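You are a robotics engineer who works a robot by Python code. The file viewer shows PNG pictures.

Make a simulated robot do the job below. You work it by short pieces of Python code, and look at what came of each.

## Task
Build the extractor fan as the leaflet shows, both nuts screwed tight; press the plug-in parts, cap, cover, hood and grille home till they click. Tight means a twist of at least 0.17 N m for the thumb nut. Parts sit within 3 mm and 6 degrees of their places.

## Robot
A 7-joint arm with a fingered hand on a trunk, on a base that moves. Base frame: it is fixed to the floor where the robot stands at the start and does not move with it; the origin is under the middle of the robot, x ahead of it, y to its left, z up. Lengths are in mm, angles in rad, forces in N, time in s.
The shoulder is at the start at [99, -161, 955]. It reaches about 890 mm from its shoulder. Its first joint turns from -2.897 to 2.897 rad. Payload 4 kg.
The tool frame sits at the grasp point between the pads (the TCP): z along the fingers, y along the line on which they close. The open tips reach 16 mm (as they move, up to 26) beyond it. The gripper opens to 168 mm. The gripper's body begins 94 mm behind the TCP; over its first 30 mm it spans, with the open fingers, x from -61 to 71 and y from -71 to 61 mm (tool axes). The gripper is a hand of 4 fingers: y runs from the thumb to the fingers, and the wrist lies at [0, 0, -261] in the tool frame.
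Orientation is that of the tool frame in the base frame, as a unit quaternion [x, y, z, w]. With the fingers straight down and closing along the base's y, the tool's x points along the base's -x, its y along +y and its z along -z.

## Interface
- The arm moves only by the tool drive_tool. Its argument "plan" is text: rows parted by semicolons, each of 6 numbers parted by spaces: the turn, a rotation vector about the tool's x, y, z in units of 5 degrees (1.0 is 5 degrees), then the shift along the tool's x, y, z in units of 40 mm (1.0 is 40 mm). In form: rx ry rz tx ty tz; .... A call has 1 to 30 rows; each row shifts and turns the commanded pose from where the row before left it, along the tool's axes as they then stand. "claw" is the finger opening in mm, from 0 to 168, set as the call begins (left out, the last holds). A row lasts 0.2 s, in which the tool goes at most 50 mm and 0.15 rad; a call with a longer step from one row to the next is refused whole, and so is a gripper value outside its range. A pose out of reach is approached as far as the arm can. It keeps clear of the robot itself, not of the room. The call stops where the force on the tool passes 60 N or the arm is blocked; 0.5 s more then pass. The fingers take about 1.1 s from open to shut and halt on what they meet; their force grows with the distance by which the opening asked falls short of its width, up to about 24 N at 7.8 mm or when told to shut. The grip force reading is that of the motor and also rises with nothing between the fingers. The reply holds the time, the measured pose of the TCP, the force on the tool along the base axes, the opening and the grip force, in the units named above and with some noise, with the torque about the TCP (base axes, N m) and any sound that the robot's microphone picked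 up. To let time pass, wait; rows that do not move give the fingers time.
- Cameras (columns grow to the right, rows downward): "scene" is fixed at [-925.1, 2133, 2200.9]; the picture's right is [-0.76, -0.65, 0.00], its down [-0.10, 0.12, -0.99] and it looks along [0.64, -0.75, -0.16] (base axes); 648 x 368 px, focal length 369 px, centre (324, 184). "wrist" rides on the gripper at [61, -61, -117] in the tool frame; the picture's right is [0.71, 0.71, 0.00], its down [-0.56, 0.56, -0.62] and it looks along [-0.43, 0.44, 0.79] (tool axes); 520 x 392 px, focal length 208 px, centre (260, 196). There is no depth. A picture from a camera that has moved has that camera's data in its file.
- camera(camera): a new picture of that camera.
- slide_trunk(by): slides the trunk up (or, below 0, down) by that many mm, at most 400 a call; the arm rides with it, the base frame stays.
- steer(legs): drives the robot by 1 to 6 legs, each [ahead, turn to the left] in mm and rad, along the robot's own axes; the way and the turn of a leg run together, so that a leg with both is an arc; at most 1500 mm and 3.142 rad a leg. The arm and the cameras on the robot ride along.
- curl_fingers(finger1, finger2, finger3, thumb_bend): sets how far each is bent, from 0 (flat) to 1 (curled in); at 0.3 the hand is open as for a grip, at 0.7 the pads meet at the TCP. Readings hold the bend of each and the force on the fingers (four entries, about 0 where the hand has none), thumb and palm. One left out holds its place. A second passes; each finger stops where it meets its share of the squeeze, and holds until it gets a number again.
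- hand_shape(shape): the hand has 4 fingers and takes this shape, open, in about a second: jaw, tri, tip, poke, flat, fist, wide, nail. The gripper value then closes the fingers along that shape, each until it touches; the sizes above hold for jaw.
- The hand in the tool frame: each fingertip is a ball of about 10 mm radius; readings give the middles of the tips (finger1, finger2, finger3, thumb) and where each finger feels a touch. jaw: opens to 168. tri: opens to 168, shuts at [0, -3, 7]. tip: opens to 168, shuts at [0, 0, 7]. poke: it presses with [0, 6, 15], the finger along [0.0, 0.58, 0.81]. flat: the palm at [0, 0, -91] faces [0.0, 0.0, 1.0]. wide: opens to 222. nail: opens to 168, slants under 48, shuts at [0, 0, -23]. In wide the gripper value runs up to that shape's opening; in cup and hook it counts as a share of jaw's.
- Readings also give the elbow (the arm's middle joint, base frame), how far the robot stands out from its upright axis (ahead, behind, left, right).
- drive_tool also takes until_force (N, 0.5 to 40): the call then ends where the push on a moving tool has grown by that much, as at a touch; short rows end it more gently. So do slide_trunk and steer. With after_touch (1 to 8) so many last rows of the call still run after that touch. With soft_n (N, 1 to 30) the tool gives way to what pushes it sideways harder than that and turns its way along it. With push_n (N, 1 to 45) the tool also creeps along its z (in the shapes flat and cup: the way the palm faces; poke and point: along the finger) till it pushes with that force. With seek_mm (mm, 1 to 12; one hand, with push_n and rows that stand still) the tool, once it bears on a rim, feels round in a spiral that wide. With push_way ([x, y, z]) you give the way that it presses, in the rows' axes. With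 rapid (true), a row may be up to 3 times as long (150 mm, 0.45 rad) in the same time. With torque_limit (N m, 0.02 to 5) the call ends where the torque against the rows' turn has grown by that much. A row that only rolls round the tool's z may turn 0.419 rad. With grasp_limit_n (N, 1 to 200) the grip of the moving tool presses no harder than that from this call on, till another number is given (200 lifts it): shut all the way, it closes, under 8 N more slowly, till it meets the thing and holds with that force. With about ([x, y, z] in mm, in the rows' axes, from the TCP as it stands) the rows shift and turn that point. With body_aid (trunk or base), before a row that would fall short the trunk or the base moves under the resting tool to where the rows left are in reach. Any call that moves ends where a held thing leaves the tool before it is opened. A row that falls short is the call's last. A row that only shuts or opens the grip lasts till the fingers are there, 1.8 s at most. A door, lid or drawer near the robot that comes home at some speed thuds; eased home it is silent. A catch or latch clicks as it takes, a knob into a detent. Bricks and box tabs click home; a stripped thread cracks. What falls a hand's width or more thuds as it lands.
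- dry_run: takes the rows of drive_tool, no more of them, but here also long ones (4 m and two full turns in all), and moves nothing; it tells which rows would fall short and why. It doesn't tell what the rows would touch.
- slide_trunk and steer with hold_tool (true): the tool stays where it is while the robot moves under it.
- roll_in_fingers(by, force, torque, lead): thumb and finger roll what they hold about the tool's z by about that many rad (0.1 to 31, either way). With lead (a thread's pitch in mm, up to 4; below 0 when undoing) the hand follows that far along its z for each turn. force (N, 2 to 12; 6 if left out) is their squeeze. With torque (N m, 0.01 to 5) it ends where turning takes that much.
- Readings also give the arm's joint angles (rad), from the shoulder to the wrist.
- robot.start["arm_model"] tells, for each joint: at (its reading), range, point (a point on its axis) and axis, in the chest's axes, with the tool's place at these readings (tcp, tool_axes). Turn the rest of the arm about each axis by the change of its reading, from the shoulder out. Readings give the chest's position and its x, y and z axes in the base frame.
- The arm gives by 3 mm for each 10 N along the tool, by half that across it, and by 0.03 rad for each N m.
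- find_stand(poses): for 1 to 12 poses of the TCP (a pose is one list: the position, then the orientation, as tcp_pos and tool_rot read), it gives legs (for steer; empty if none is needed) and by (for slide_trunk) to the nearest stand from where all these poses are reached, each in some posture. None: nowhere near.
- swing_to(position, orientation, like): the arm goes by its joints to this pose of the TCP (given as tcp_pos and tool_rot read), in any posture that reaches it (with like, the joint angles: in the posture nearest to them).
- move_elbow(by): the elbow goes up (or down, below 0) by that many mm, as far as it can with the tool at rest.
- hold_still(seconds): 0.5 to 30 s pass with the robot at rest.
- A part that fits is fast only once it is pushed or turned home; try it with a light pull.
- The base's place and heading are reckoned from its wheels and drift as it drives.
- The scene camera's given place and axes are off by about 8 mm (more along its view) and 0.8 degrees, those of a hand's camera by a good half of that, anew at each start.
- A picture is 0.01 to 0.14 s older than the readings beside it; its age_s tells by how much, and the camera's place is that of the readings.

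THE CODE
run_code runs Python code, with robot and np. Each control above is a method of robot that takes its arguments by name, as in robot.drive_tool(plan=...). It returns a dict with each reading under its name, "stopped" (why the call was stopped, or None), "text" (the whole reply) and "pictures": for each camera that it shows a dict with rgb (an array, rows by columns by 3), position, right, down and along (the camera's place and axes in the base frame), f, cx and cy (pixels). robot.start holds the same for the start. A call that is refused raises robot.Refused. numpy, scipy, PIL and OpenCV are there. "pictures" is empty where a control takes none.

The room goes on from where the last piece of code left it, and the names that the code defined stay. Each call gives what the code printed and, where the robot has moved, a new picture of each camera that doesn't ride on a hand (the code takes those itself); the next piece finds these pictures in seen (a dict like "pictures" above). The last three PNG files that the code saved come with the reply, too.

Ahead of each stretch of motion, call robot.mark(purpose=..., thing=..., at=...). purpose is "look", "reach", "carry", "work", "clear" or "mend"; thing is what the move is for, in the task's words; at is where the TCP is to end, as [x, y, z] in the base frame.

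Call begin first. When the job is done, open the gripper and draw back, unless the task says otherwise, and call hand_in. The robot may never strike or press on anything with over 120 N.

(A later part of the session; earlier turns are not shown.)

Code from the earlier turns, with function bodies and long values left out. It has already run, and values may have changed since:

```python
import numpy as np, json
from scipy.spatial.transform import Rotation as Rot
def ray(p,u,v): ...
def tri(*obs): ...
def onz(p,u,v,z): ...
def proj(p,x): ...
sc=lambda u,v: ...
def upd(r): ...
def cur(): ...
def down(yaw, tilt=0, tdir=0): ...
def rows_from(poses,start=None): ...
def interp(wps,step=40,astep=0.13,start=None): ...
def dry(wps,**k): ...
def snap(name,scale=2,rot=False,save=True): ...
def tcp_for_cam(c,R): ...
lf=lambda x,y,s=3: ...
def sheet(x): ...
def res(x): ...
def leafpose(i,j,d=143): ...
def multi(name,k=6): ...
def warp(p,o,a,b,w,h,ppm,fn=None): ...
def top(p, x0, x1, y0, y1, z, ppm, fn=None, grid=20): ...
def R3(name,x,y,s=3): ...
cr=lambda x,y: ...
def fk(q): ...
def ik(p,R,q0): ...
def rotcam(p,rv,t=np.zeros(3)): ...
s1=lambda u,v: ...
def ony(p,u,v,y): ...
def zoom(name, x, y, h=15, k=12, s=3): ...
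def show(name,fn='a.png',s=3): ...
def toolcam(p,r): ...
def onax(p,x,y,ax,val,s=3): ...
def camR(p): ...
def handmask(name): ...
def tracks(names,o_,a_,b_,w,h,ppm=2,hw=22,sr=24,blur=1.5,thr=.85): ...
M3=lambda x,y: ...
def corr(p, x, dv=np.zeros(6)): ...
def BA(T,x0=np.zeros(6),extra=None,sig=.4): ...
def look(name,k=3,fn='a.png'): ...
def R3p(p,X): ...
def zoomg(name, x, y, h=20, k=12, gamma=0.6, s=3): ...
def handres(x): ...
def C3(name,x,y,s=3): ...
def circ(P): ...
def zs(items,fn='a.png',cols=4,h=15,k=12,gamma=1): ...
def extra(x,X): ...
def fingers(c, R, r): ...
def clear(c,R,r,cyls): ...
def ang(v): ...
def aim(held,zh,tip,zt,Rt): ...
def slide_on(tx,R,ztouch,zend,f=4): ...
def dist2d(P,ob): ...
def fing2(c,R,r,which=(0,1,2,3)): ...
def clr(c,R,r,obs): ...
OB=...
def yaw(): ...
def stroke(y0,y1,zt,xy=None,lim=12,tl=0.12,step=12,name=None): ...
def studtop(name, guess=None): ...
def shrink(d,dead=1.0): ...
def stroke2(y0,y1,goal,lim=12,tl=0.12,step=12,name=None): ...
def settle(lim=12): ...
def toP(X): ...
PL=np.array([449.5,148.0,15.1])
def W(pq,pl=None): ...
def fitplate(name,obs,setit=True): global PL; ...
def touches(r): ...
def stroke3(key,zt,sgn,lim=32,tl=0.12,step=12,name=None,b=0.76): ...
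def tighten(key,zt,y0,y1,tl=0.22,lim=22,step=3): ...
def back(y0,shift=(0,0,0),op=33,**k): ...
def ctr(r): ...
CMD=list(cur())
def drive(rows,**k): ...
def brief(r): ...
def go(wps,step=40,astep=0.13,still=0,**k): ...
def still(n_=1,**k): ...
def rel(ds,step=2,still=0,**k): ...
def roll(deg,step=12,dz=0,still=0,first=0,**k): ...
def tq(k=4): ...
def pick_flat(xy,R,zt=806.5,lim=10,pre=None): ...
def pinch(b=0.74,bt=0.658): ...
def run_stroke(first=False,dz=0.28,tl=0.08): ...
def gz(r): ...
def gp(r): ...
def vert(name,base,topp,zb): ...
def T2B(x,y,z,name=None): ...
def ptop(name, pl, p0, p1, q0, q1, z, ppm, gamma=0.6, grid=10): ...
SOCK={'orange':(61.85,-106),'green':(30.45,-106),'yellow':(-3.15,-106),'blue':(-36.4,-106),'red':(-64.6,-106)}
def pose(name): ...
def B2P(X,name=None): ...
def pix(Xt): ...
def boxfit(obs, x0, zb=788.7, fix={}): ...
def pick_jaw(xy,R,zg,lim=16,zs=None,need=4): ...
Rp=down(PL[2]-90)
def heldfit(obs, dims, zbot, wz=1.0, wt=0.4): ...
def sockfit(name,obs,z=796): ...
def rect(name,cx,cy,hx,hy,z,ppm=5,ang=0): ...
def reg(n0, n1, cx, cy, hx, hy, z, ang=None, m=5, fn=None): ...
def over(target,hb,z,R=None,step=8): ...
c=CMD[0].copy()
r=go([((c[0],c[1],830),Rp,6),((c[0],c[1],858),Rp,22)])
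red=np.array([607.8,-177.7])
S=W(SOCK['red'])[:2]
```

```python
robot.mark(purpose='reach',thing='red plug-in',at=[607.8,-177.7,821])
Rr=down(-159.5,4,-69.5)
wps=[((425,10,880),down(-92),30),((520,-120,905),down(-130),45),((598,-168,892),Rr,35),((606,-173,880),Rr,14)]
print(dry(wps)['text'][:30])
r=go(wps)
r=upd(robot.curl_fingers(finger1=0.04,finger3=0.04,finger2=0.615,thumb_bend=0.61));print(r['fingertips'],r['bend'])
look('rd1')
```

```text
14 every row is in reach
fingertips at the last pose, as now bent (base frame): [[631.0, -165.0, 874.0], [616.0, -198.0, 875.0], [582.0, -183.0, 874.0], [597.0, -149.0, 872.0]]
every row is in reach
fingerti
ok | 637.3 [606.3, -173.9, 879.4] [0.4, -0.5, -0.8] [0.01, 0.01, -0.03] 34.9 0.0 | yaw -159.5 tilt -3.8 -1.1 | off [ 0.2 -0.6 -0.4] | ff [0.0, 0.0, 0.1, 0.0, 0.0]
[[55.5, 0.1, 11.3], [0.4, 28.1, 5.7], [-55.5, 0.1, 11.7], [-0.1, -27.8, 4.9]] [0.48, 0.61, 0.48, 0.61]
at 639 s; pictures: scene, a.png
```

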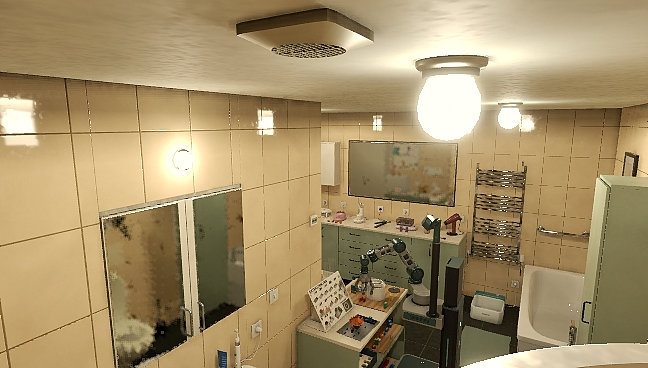

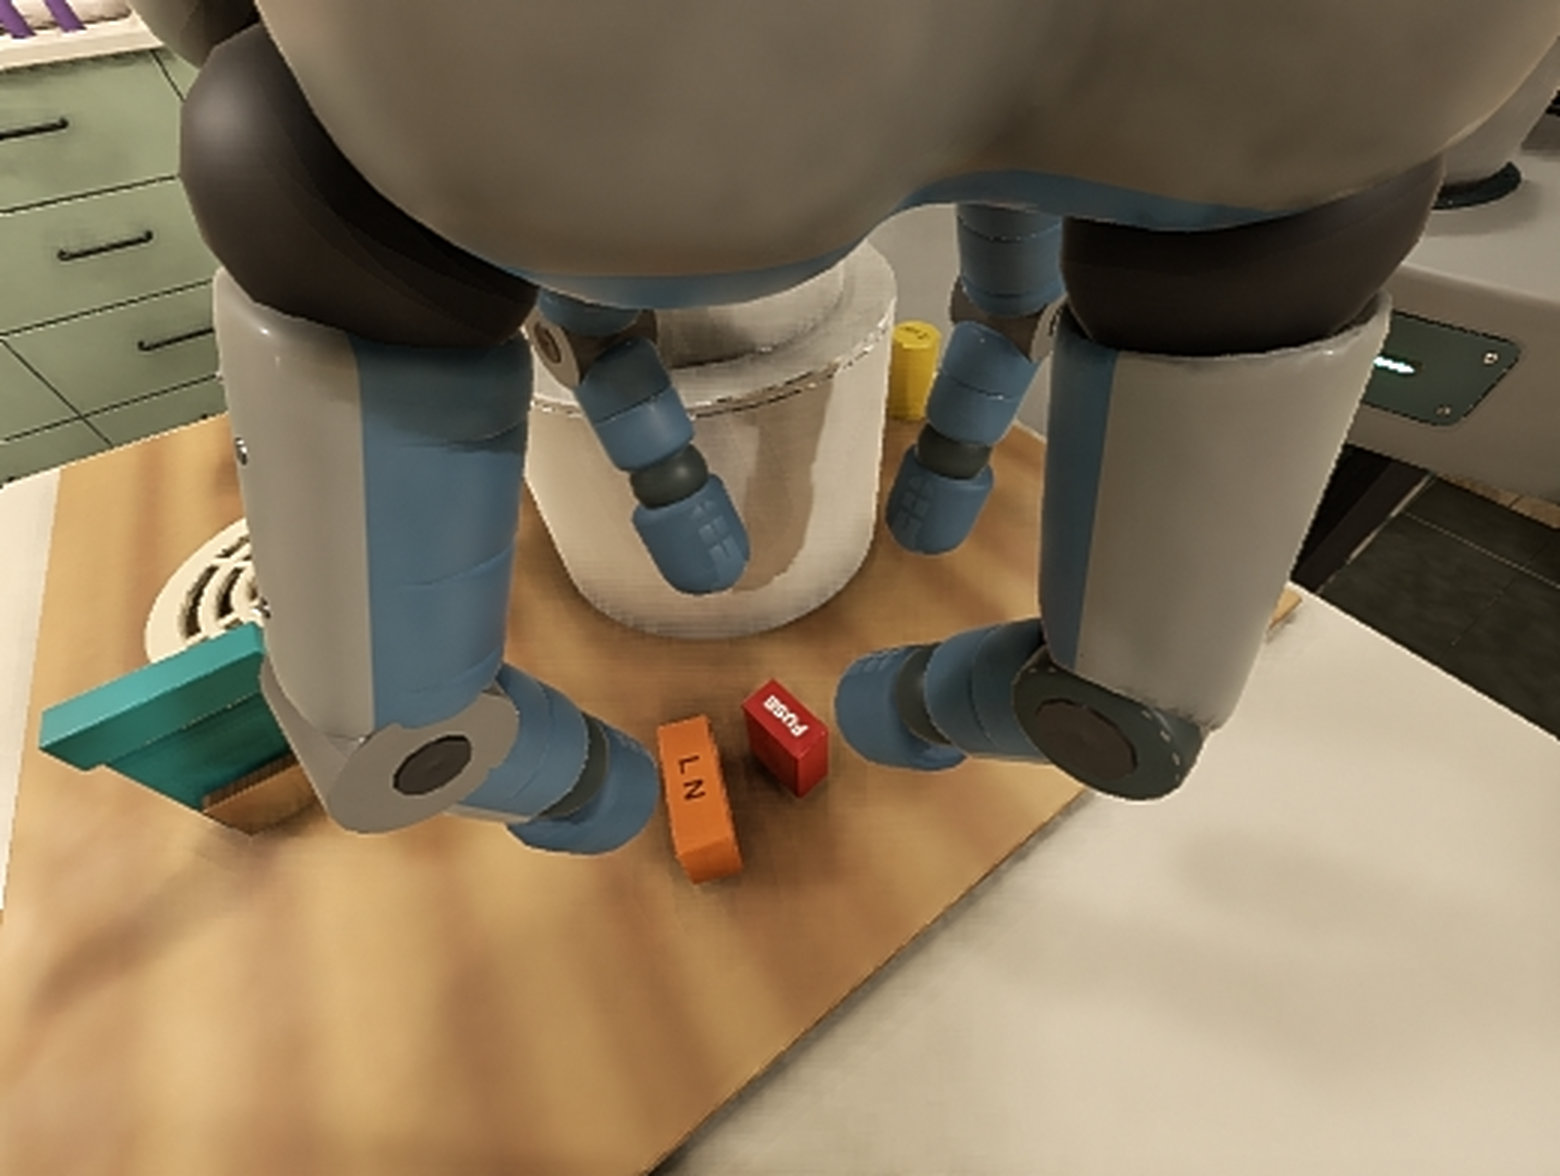

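```python
zs([('rd1',745,780)],'a.png',1,38,13,0.7)
```

```text
at 639 s; pictures: a.png
```

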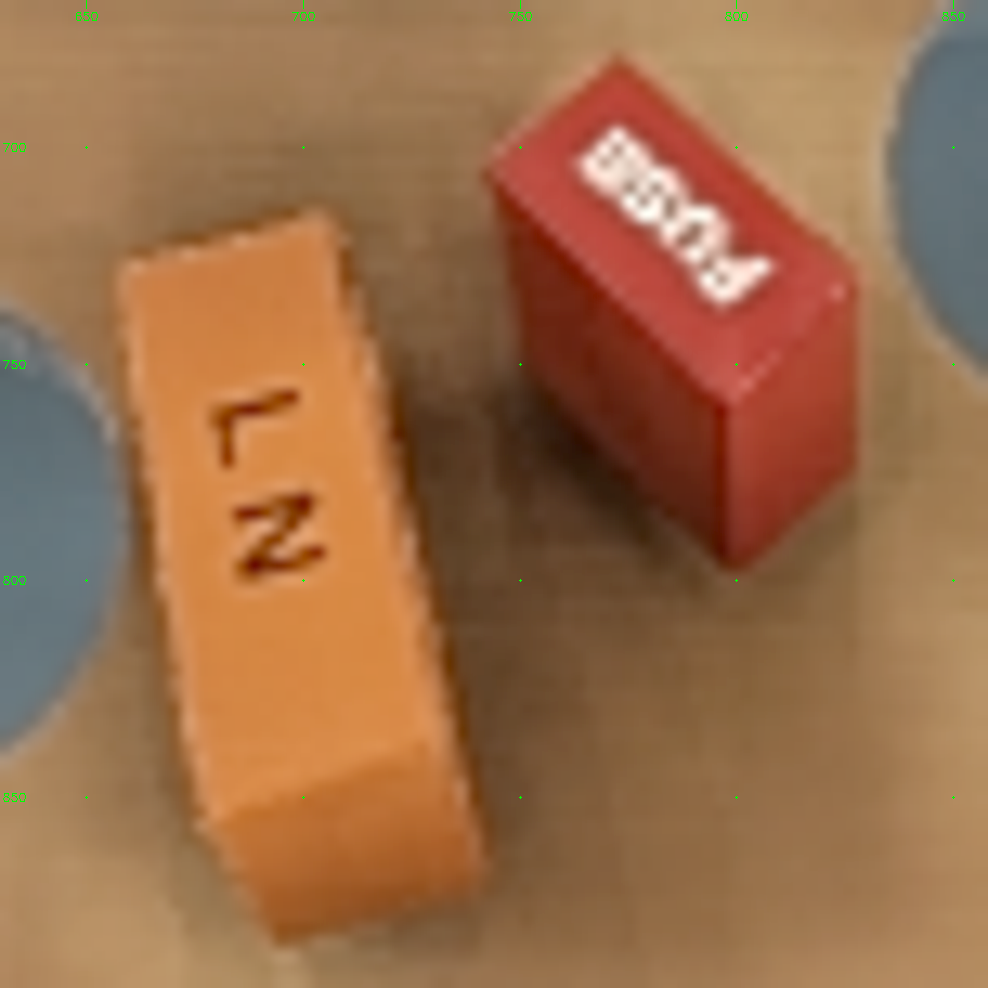

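```python
n_='rd1'
RB=boxfit([(n_,(1,1,1),(797.5,759)),(n_,(1,-1,1),(741,705)),(n_,(-1,-1,1),(773,678)),(n_,(-1,1,1),(829,730)),(n_,(1,1,0),(800,798)),(n_,(-1,1,0),(828,774))],[607,-177,16,13,25,33])
ORB=boxfit([(n_,(1,-1,1),(656,727)),(n_,(-1,-1,1),(706,714)),(n_,(1,1,1),(677,856)),(n_,(-1,1,1),(732,837)),(n_,(1,1,0),(694,885)),(n_,(-1,1,0),(742,870))],[638,-171,-8,15,40,33])
hp_=[T2B(*u,788.7)[:2] for u in [(580,592),(630,627),(705,639),(780,628),(840,590),(872,545)]];print(circ(hp_),[np.linalg.norm(p-[585,-306]).round(1) for p in hp_])
r=upd(robot.hold_still(seconds=0.5));print(r['fingertips'],r['bend'])
```

```text
{'cx': np.float64(607.06), 'cy': np.float64(-179.65), 'yaw': np.float64(18.68), 'w': np.float64(13.27), 'l': np.float64(25.43), 'h': np.float64(30.51)} res [-0.2 -0.2  0.4 -0.9 -0.3  0.8  0.   0.2 -0.   1.3  0.1 -1.2]
{'cx': np.float64(639.52), 'cy': np.float64(-173.66), 'yaw': np.float64(-8.55), 'w': np.float64(15.51), 'l': np.float64(39.85), 'h': np.float64(28.81)} res [ 0.3  0.1 -0.9  0.1 -0.1 -1.4  0.6  1.1 -0.6  0.   0.6  0.1]
(array([ 584.7, -308.2,   74.4]), np.float64(0.8)) [np.float64(73.7), np.float64(72.8), np.float64(71.8), np.float64(73.1), np.float64(72.3), np.float64(73.2)]
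[[69.2, -0.1, 10.0], [0.4, 28.1, 5.7], [-69.6, -0.4, 10.1], [-0.1, -27.8, 4.9]] [0.41, 0.61, 0.41, 0.61]
at 639 s; pictures: scene
```

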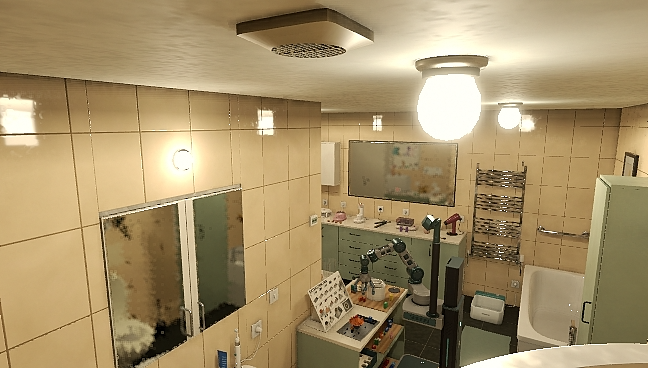

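```python
OB['hood']=('c',585,-306,73,898);OB['orange']=('b',639.5,-173.7,7.8,20,-8.5,817.5);red=np.array(RB[:2])
for ps in (-161,-158,-155):
  for tl in (4,6,8):
    R_=down(ps,tl,ps+90);c_=np.r_[red,812.7]-R_.apply([0,0,6.5])
    print(ps,tl,c_.round(1),[clr(c_,R_,[None,r2,None,27.8],{k:OB[k] for k in ('hood','orange')}) for r2 in (28,26)])
```

```text
-161 4 [ 606.9 -179.2  819.2] [{'hood': -1.5, 'orange': 8.7}, {'hood': -0.5, 'orange': 7.8}]
-161 6 [ 606.8 -179.   819.2] [{'hood': -0.2, 'orange': 8.7}, {'hood': 0.8, 'orange': 7.8}]
-161 8 [ 606.8 -178.8  819.1] [{'hood': 1.2, 'orange': 8.6}, {'hood': 2.2, 'orange': 7.8}]
-158 4 [ 606.9 -179.2  819.2] [{'hood': 0.8, 'orange': 7.4}, {'hood': 1.7, 'orange': 6.6}]
-158 6 [ 606.8 -179.   819.2] [{'hood': 2.0, 'orange': 7.4}, {'hood': 2.9, 'orange': 6.6}]
-158 8 [ 606.7 -178.8  819.1] [{'hood': 3.2, 'orange': 7.3}, {'hood': 4.2, 'orange': 6.5}]
-155 4 [ 606.9 -179.2  819.2] [{'hood': 3.2, 'orange': 6.1}, {'hood': 4.0, 'orange': 5.3}]
-155 6 [ 606.8 -179.   819.2] [{'hood': 4.3, 'orange': 6.1}, {'hood': 5.1, 'orange': 5.3}]
-155 8 [ 606.7 -178.8  819.1] [{'hood': 5.4, 'orange': 6.0}, {'hood': 6.3, 'orange': 5.3}]
at 639 s; pictures: none, as the robot has not moved
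```

```python
Rr=down(-157.5,4,-67.5);cg=np.r_[red,812.9]-Rr.apply([0,1.3,6.5]);print(cg)
c,R=cur();e=CMD[0]-c
r=go([((cg[0],cg[1]+1.5,850),Rr,12),((cg[0],cg[1],836),Rr,7)],until_force=2.5)
if r['stopped']: raise RuntimeError('touch')
look('rd2',fn=None)
r=go([(cg,Rr,4)],until_force=2.5);print(r['fingertips'])
look('rd3')
```

```text
[ 606.38620547 -178.02938378  819.29348291]
ok | 641.4 [606.2, -177.6, 837.8] [-0.3, 0.3, -0.7] [0.01, 0.0, -0.02] 105.1 0.0 | yaw -157.5 tilt -3.5 -1.6 | off [-0.1  0.3  1.3] | ff [0.0, 0.0, 0.0, 0.0, 0.0]
ok | 642.8 [605.7, -178.1, 819.2] [-0.4, 0.4, -0.1] [0.0, -0.01, 0.0] 112.9 0.0 | yaw -157.5 tilt -3.5 -1.6 | off [-0.7 -0.1 -0.1] | ff [0.1, 0.0, 0.0, 0.0, 0.0]
[[122.8, -0.4, -13.0], [0.4, 28.1, 5.7], [-123.2, 0.1, -12.5], [-0.1, -27.8, 4.9]]
at 643 s; pictures: scene, a.png
```

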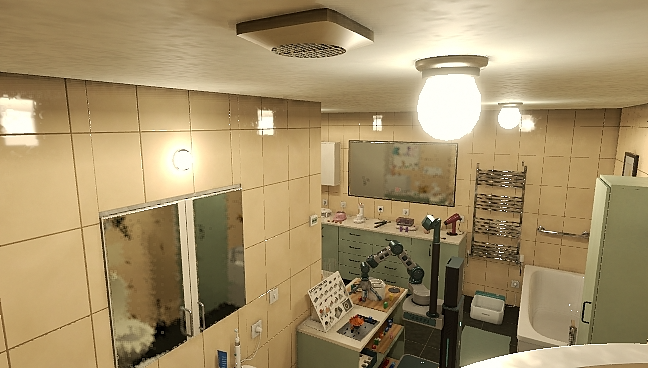

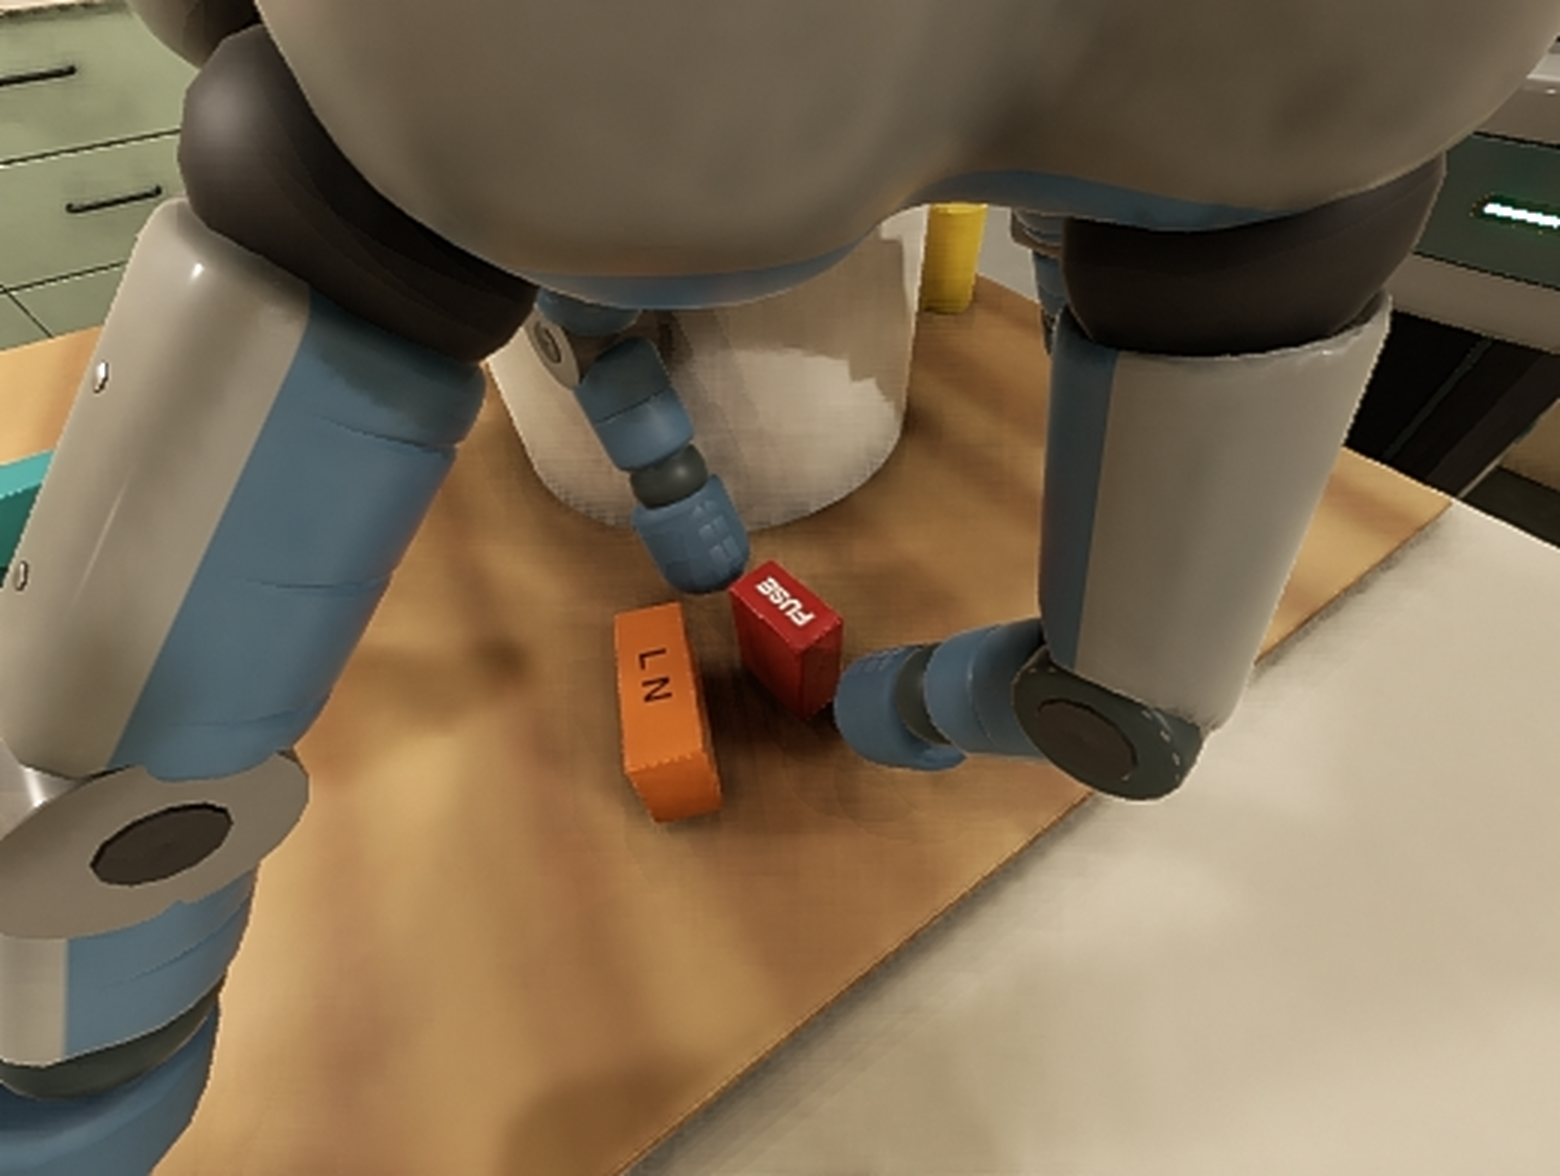

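```python
r=pinch(0.74,0.654);brief(r);print(r['fingertips'],r['bend'])
r=still(2);print(r['fingertips'],r['bend'])
look('rd4',fn=None);zs([('rd4',788,640)],'a.png',1,40,11,0.7)
```

```text
ok | 644.1 [605.7, -178.2, 819.6] [0.2, 0.1, 1.0] [0.01, -0.01, 0.0] 111.6 3.0 | yaw -157.5 tilt -3.5 -1.6 | off [-0.7 -0.2  0.3] | ff [0.0, 2.8, 0.0, 2.7, 0.0]
     mean force: [0.1, -0.04, 0.47] | touch: [-, [-0.1, 12.4, 8.2], -, [0.6, -13.0, 7.8]]
[[122.8, -0.4, -13.0], [0.5, 19.6, 8.3], [-123.2, 0.1, -12.5], [0.0, -20.9, 6.9]] [0.06, 0.64, 0.06, 0.65]
ok | 644.6 [605.7, -178.2, 819.4] [0.1, -0.8, 0.8] [0.01, -0.05, 0.01] 111.3 3.9 | yaw -157.5 tilt -3.5 -1.6 | off [-0.7 -0.2  0.1] | ff [0.1, 4.0, 0.0, 3.8, 0.1]
     mean force: [0.4, -0.18, 0.52] | touch: [-, [-0.2, 14.0, 6.5], -, [0.3, -13.0, 7.7]]
[[122.8, -0.4, -13.0], [-0.2, 21.3, 7.8], [-123.2, 0.1, -12.5], [0.0, -19.6, 6.1]] [0.06, 0.64, 0.06, 0.64]
at 645 s; pictures: scene, a.png
```

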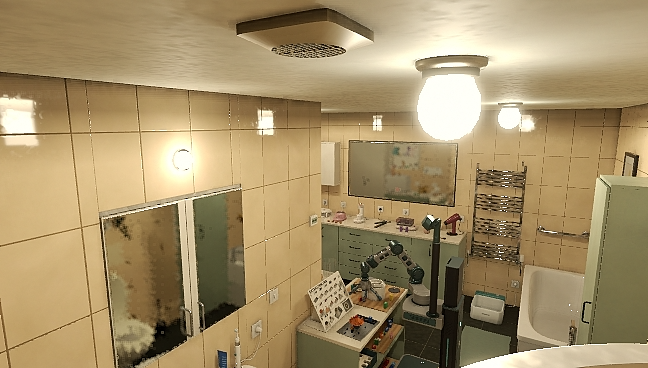

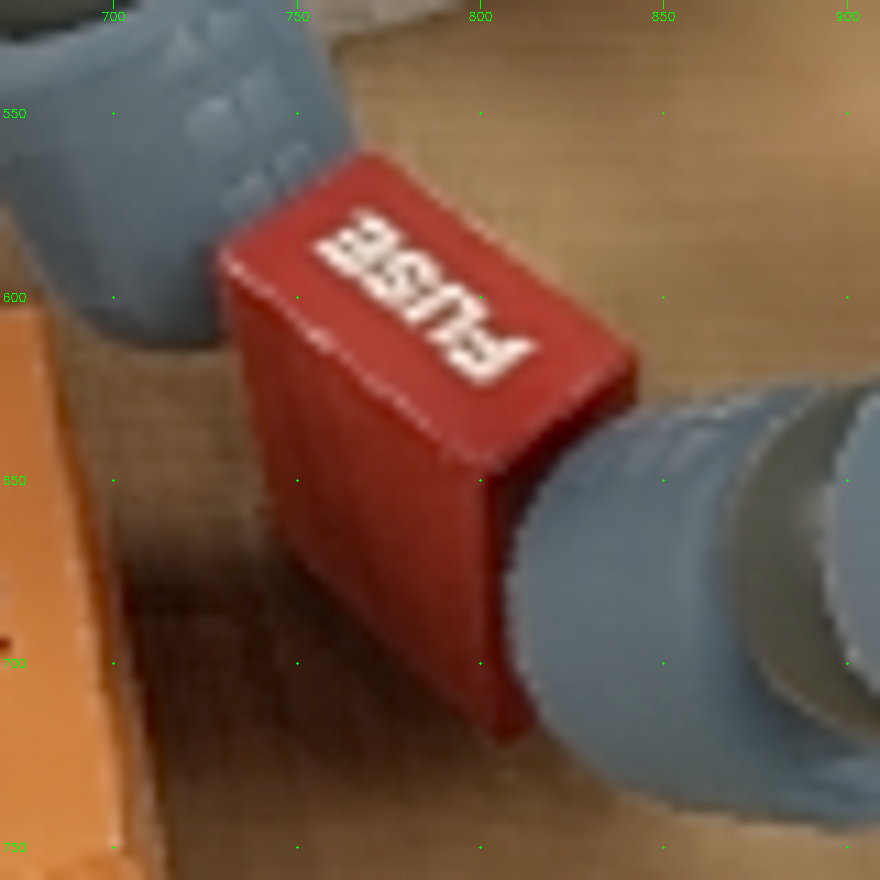

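```python
S=W(SOCK['red'])[:2]+[0.5,1.4];Rq=down(PL[2]-180)
robot.mark(purpose='carry',thing='red plug-in',at=[*S.round(1),816])
c=CMD[0].copy()
wps=[((c[0],c[1]+1,832),Rr,6),((c[0]-2,c[1]+8,872),Rr,20),((570,-155,888),down(-161,2,-70),30),((470,-100,885),down(-167),42),((S[0]-2,S[1]-22,868),Rq,40),((S[0]-4,S[1]-16,856),Rq,12)]
print(dry(wps)['text'][:30])
r=go(wps,still=1)
look('rd5')
```

```text
17 every row is in reach
fingertips at the last pose, as now bent (base frame): [[496.0, 33.0, 868.0], [376.0, -2.0, 847.0], [252.0, 5.0, 868.0], [372.0, 39.0, 849.0]]
every row is in reach
fingerti
ok | 648.4 [372.5, 16.8, 854.4] [-0.6, -0.7, 0.4] [0.01, 0.03, -0.01] 111.3 3.4 | yaw -173.7 tilt -0.4 0.2 | off [-0.6 -1.1 -1.1] | ff [0.0, 3.7, 0.0, 3.8, 0.0]
     touch: [-, [0.0, 14.2, 7.5], -, [-0.3, -13.3, 6.4]]
at 648 s; pictures: scene, a.png
```

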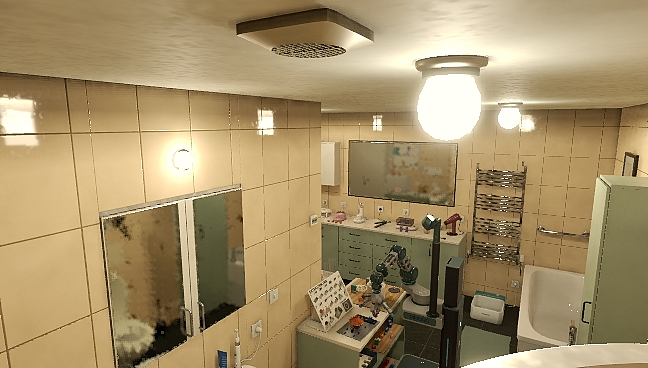

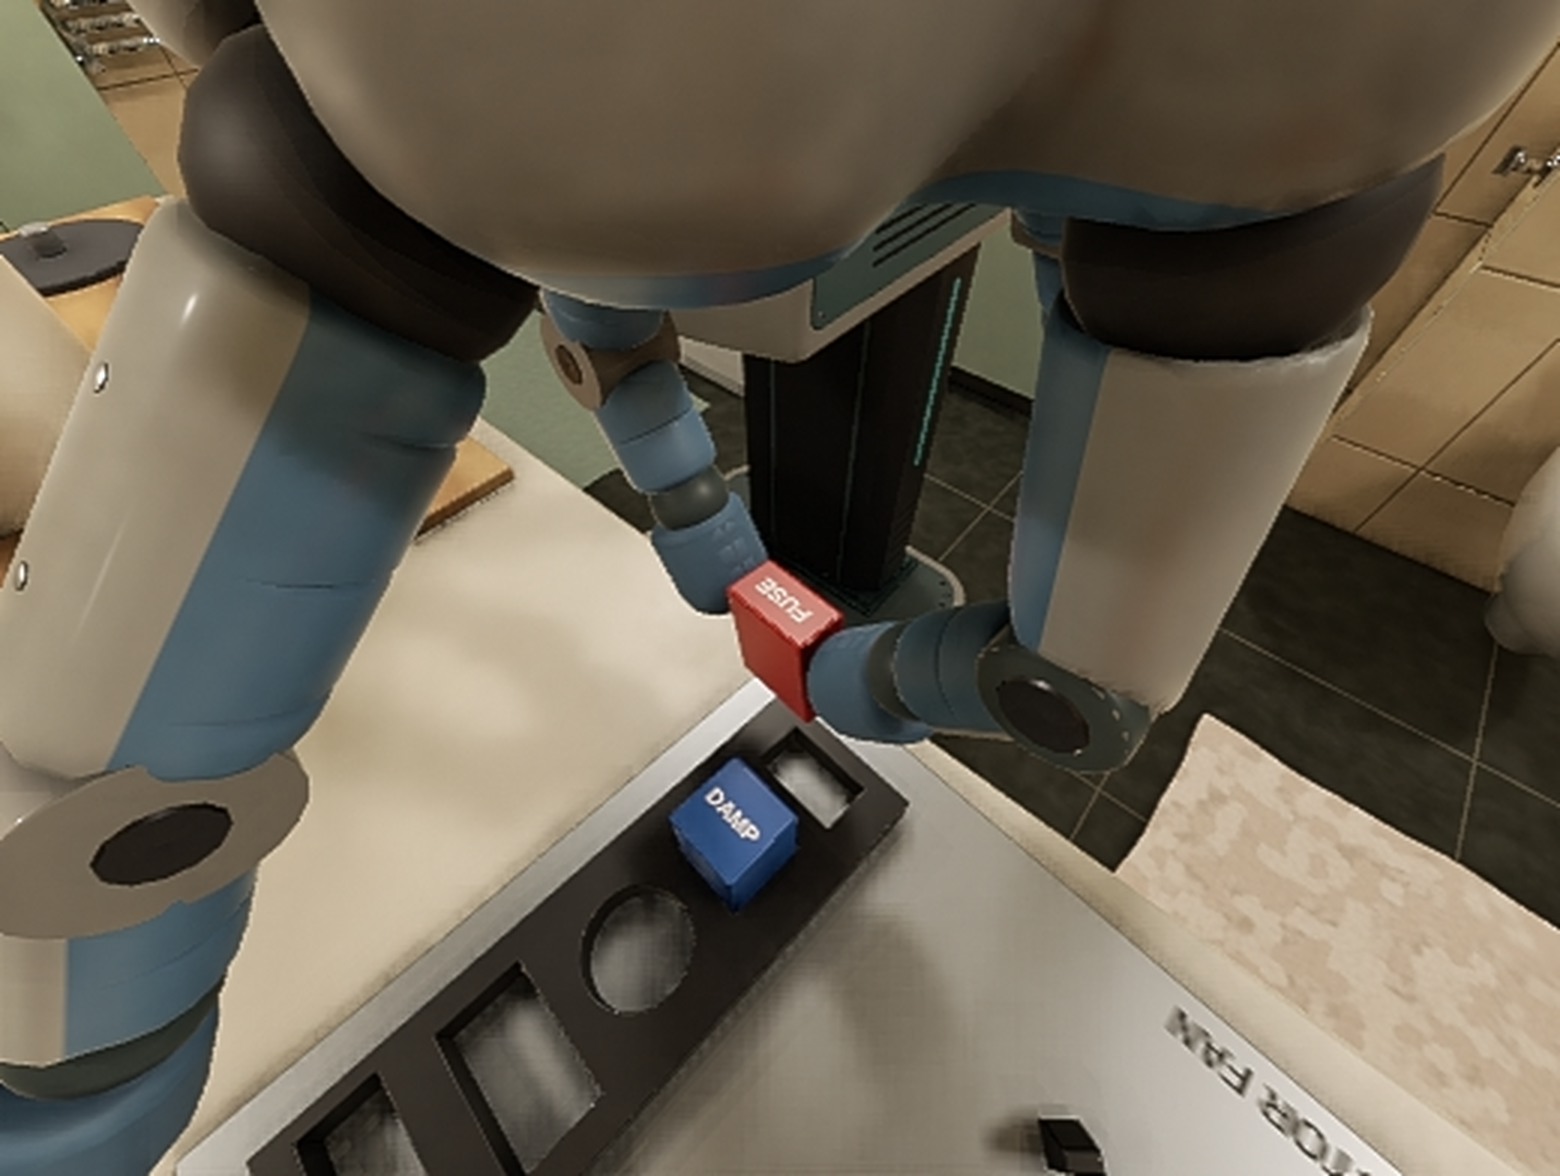

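```python
zs([('rd5',788,640)],'a.png',1,32,14,0.7)
zs([('rd5',825,785)],'b.png',1,32,14,0.5)
```

```text
at 648 s; pictures: a.png, b.png
```

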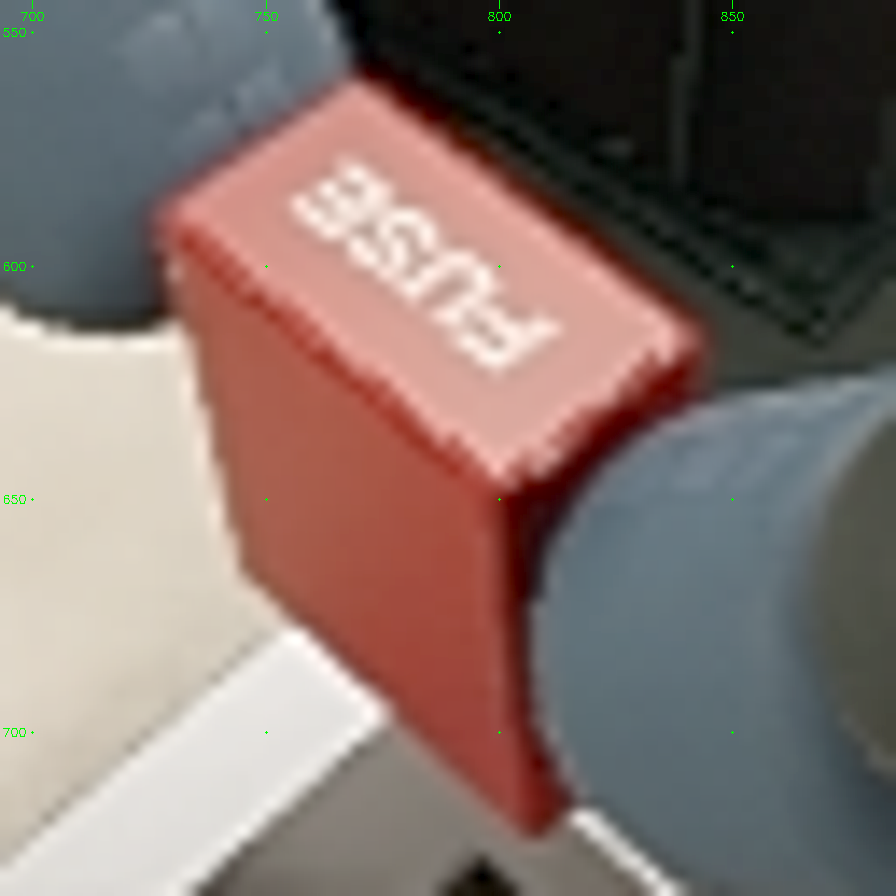

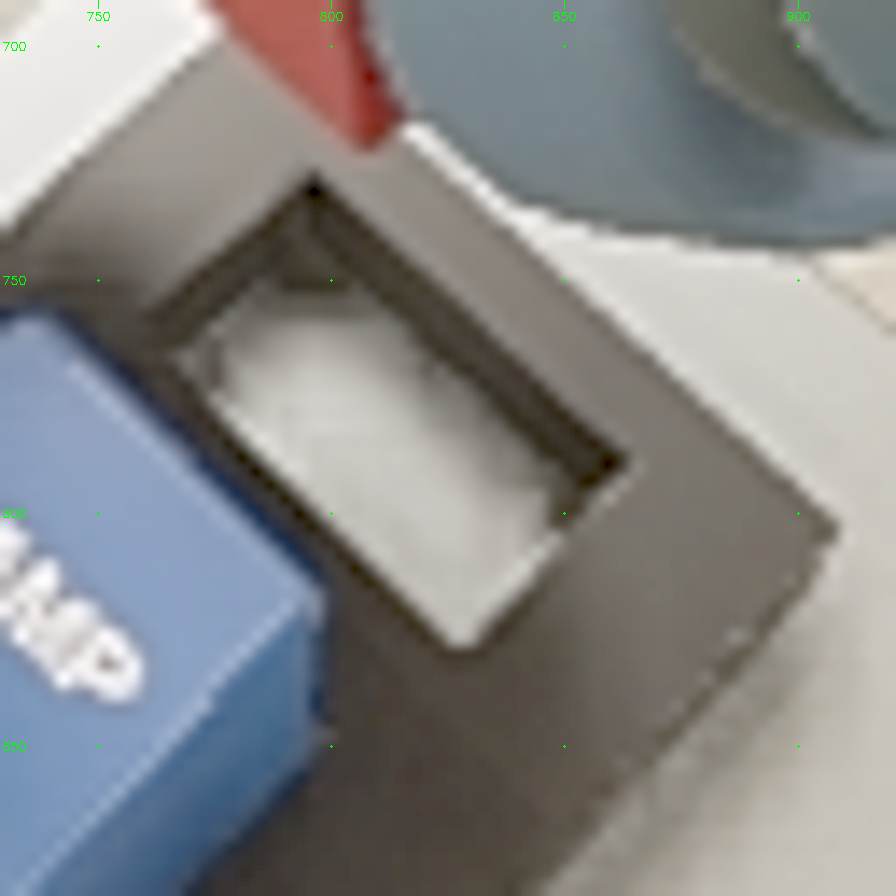

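```python
ob=[((1,-1,1),(801,648)),((1,1,1),(725,588.5)),((-1,1,1),(770,559)),((-1,-1,1),(845,617)),((1,-1,0),(807.5,723.5)),((1,1,0),(745,666))]
for dims in [(13.3,25.4,30.5),(13.5,25.6,31.5),(13.8,26,31)]: h=heldfit(ob,dims,30.8,wz=2,wt=0.05)
s=sockfit('rd5',[(796.5,726.5),(865,789),(828.5,831.5),(759.5,759)])
print(T2B(909.5,803,796),W((-78.5,-81)))
```

```text
held bottom [ 0.08 -2.53 30.24] turn 2.77 tilt [7.48 0.66] res [-0.6  0.9  2.7  0.5 -0.2  1.5 -1.1 -1.8  0.2  0.  -1.1 -0.8 -1.1  0.4
  0. ]
held bottom [-0.22 -2.41 30.94] turn 2.71 tilt [ 6.92 -0.1 ] res [-0.7  1.7  1.9 -0.2 -0.3 -0.1 -0.4 -2.1  0.6  1.1 -1.  -0.6  0.3  0.3
 -0. ]
held bottom [-0.41 -2.38 31.1 ] turn 3.03 tilt [7.7  0.25] res [-1.1  1.6  1.4 -0.1  0.  -0.   0.2 -2.3  0.8  1.3 -1.3 -0.7  0.6  0.4
  0. ]
socket [377.5   34.72] sides [np.float64(26.9), np.float64(15.9), np.float64(28.1), np.float64(15.0)] yaw [6.6 8.8 4.7 4.6]
[361.21093978  57.75666067 796.        ] [360.35821475  56.29615273   0.        ]
at 648 s; pictures: none, as the robot has not moved
```

```python
zs([('rd3',788,640),('rd5',788,640)],'a.png',2,32,11,0.7)
c3,R3_=pose('rd3');print(R3_.inv().apply([0,0,-1]))
```

```text
[-0.00281119 -0.06782862  0.99769303]
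at 648 s; pictures: a.png
```

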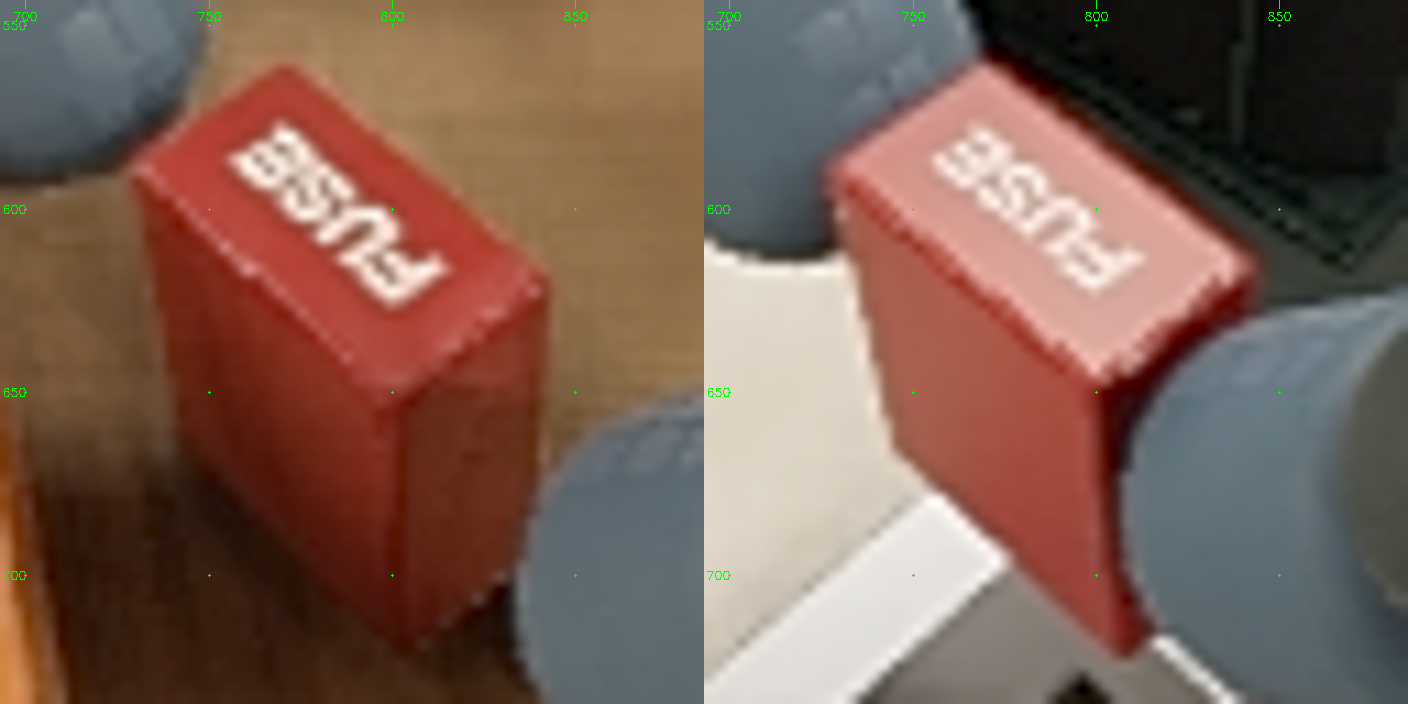

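```python
h3=heldfit([((1,-1,1),(801,652)),((1,1,1),(728,590)),((-1,1,1),(771,560)),((-1,-1,1),(843,620)),((1,-1,0),(802.5,722)),((1,1,0),(741,666))],(13.5,25.6,31),30.8,wz=2,wt=0.05)
Rbx=Rot.from_euler('zxy',[2.8,6.5,0],degrees=True);Rt=Rq*Rbx.inv()
hb=np.array([-0.2,-2.4,30.9]);zt=796-Rt.apply(hb)[2];print('touch z',zt)
r=over(s,hb,zt+5,Rt)
look('rd6');sh_=reg('rd5','rd6',*W((-3,-104))[:2],15,17,796,fn='b.png')
c,R=cur();print('left',(s+sh_-(c+R.apply(hb))[:2]).round(2))
```

```text
held bottom [ 0.19 -1.4  31.56] turn 3.15 tilt [5.19 0.91] res [-0.8  0.5 -0.6 -1.1 -0.7  0.5  1.4 -1.1  1.2  2.7 -0.6 -2.   1.5  0.3
  0. ]
touch z 826.9730580534496
move [ 5.1  19.19]
ok | 649.8 [378.2, 37.7, 832.5] [0.8, -0.3, -0.1] [0.01, 0.02, 0.0] 111.3 3.4 | yaw -170.7 tilt -6.5 -1.1 | off [-0.   0.4  0.4] | ff [0.0, 3.6, 0.1, 3.7, 0.0]
     touch: [-, [0.2, 13.9, 7.3], -, [0.3, -13.5, 7.2]]
reg shift [0.35 0.44] score 0.52
left [-0.35 -1.38]
at 650 s; pictures: scene, a.png, b.png
```

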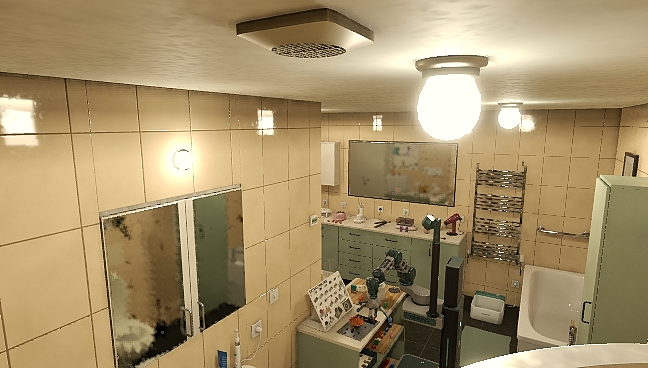

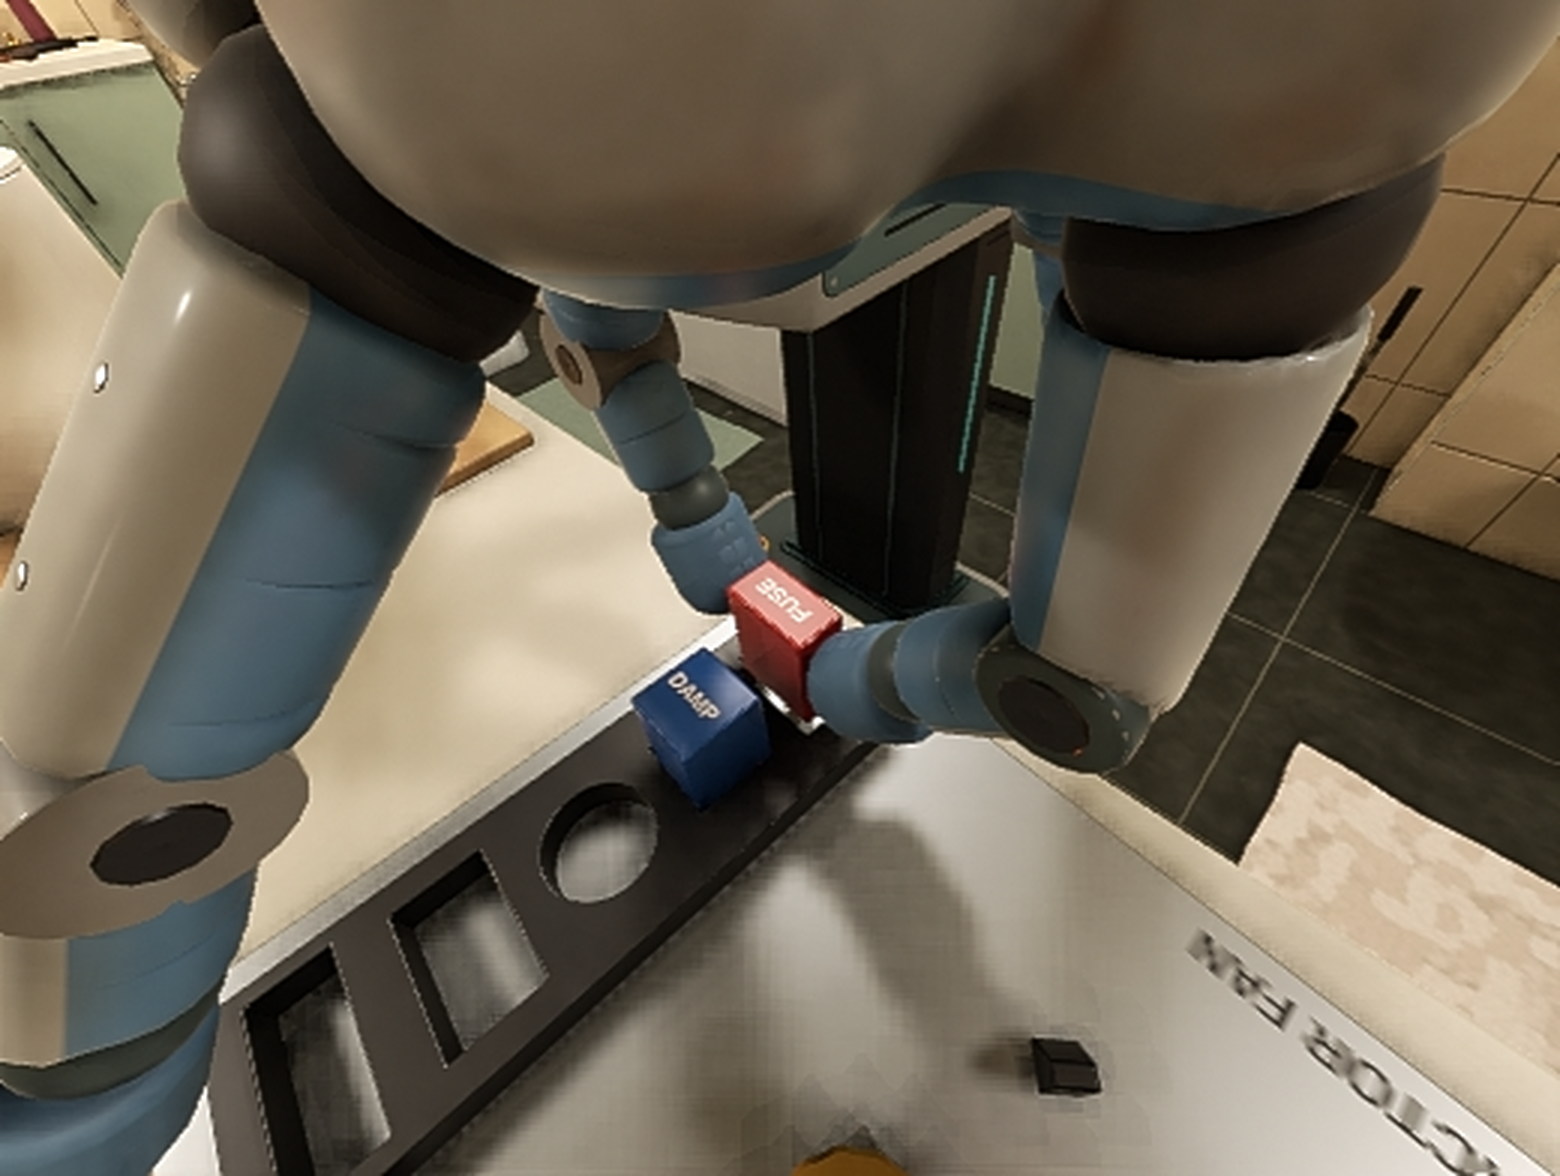

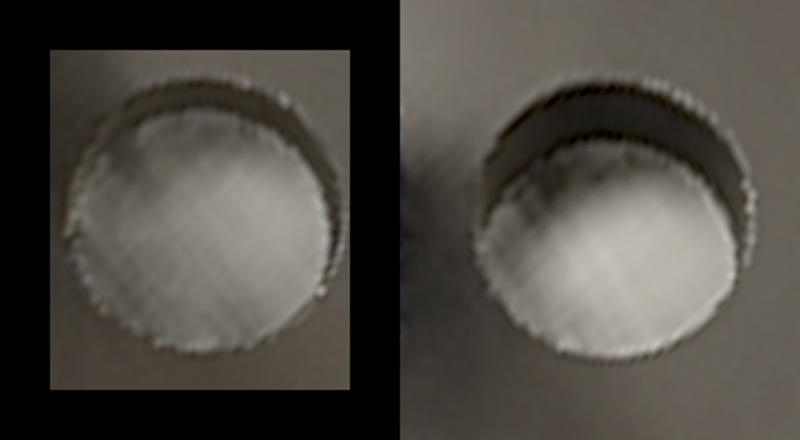

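```python
robot.mark(purpose='work',thing='red plug-in',at=[378,36.4,816.5])
r=rel([(0,-1.3,-2.5,1.5),(0,0,-16,1.5)],until_force=3.5)
look('rd7',fn=None);zs([('rd7',788,660)],'a.png',1,45,10,0.6)
```

```text
stopped in row 9: the force on the tool changed by as much as was asked | 652.2 [378.0, 36.4, 822.7] [0.1, 0.7, 0.1] [0.05, 0.01, -0.01] 110.9 3.9 | yaw -170.7 tilt -6.5 -1.1 | off [-0.2  0.4 -0. ] | ff [0.0, 3.6, 0.1, 3.6, 0.0]
     touch: [-, [-0.5, 14.5, 6.9], -, [-0.4, -11.1, 7.2]]
at 652 s; pictures: scene, a.png
```

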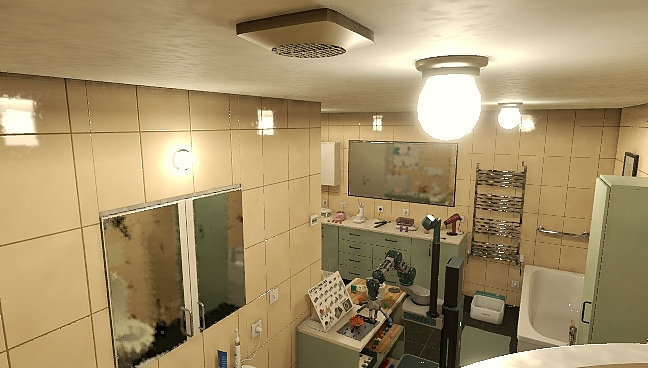

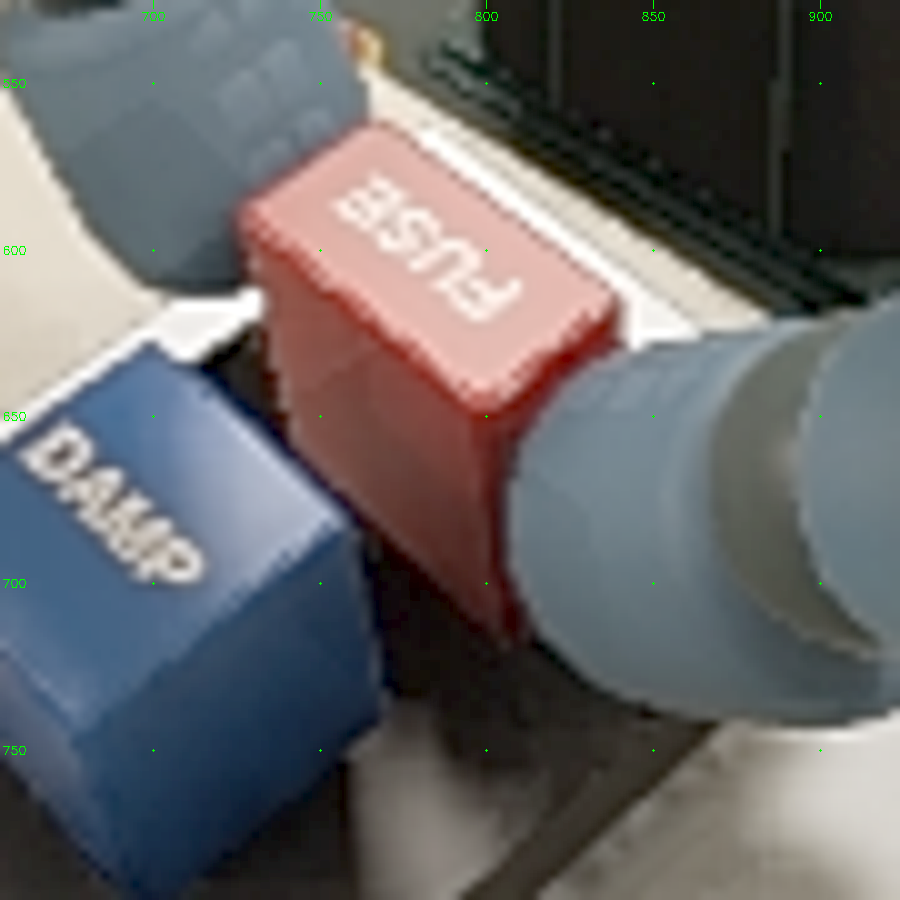

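```python
Rn=CMD[1];pw=list(np.round(Rn.inv().apply([0,0,-1]),3))
r=still(8,push_n=6,push_way=pw)
look('rd8',fn=None);zs([('rd8',788,660)],'a.png',1,45,10,0.6)
```

```text
ok | 653.9 [376.5, 36.8, 821.0] [0.2, -0.3, 4.6] [0.01, -0.01, 0.03] 110.8 5.0 | yaw -170.7 tilt -6.4 -1.1 | off [0. 0. 0.] | ff [0.1, 4.4, 0.0, 4.6, 0.1]
     mean force: [-0.13, 0.16, 4.31] | touch: [-, [0.3, 14.0, 7.7], -, [0.3, -12.6, 6.4]]
at 654 s; pictures: scene, a.png
```

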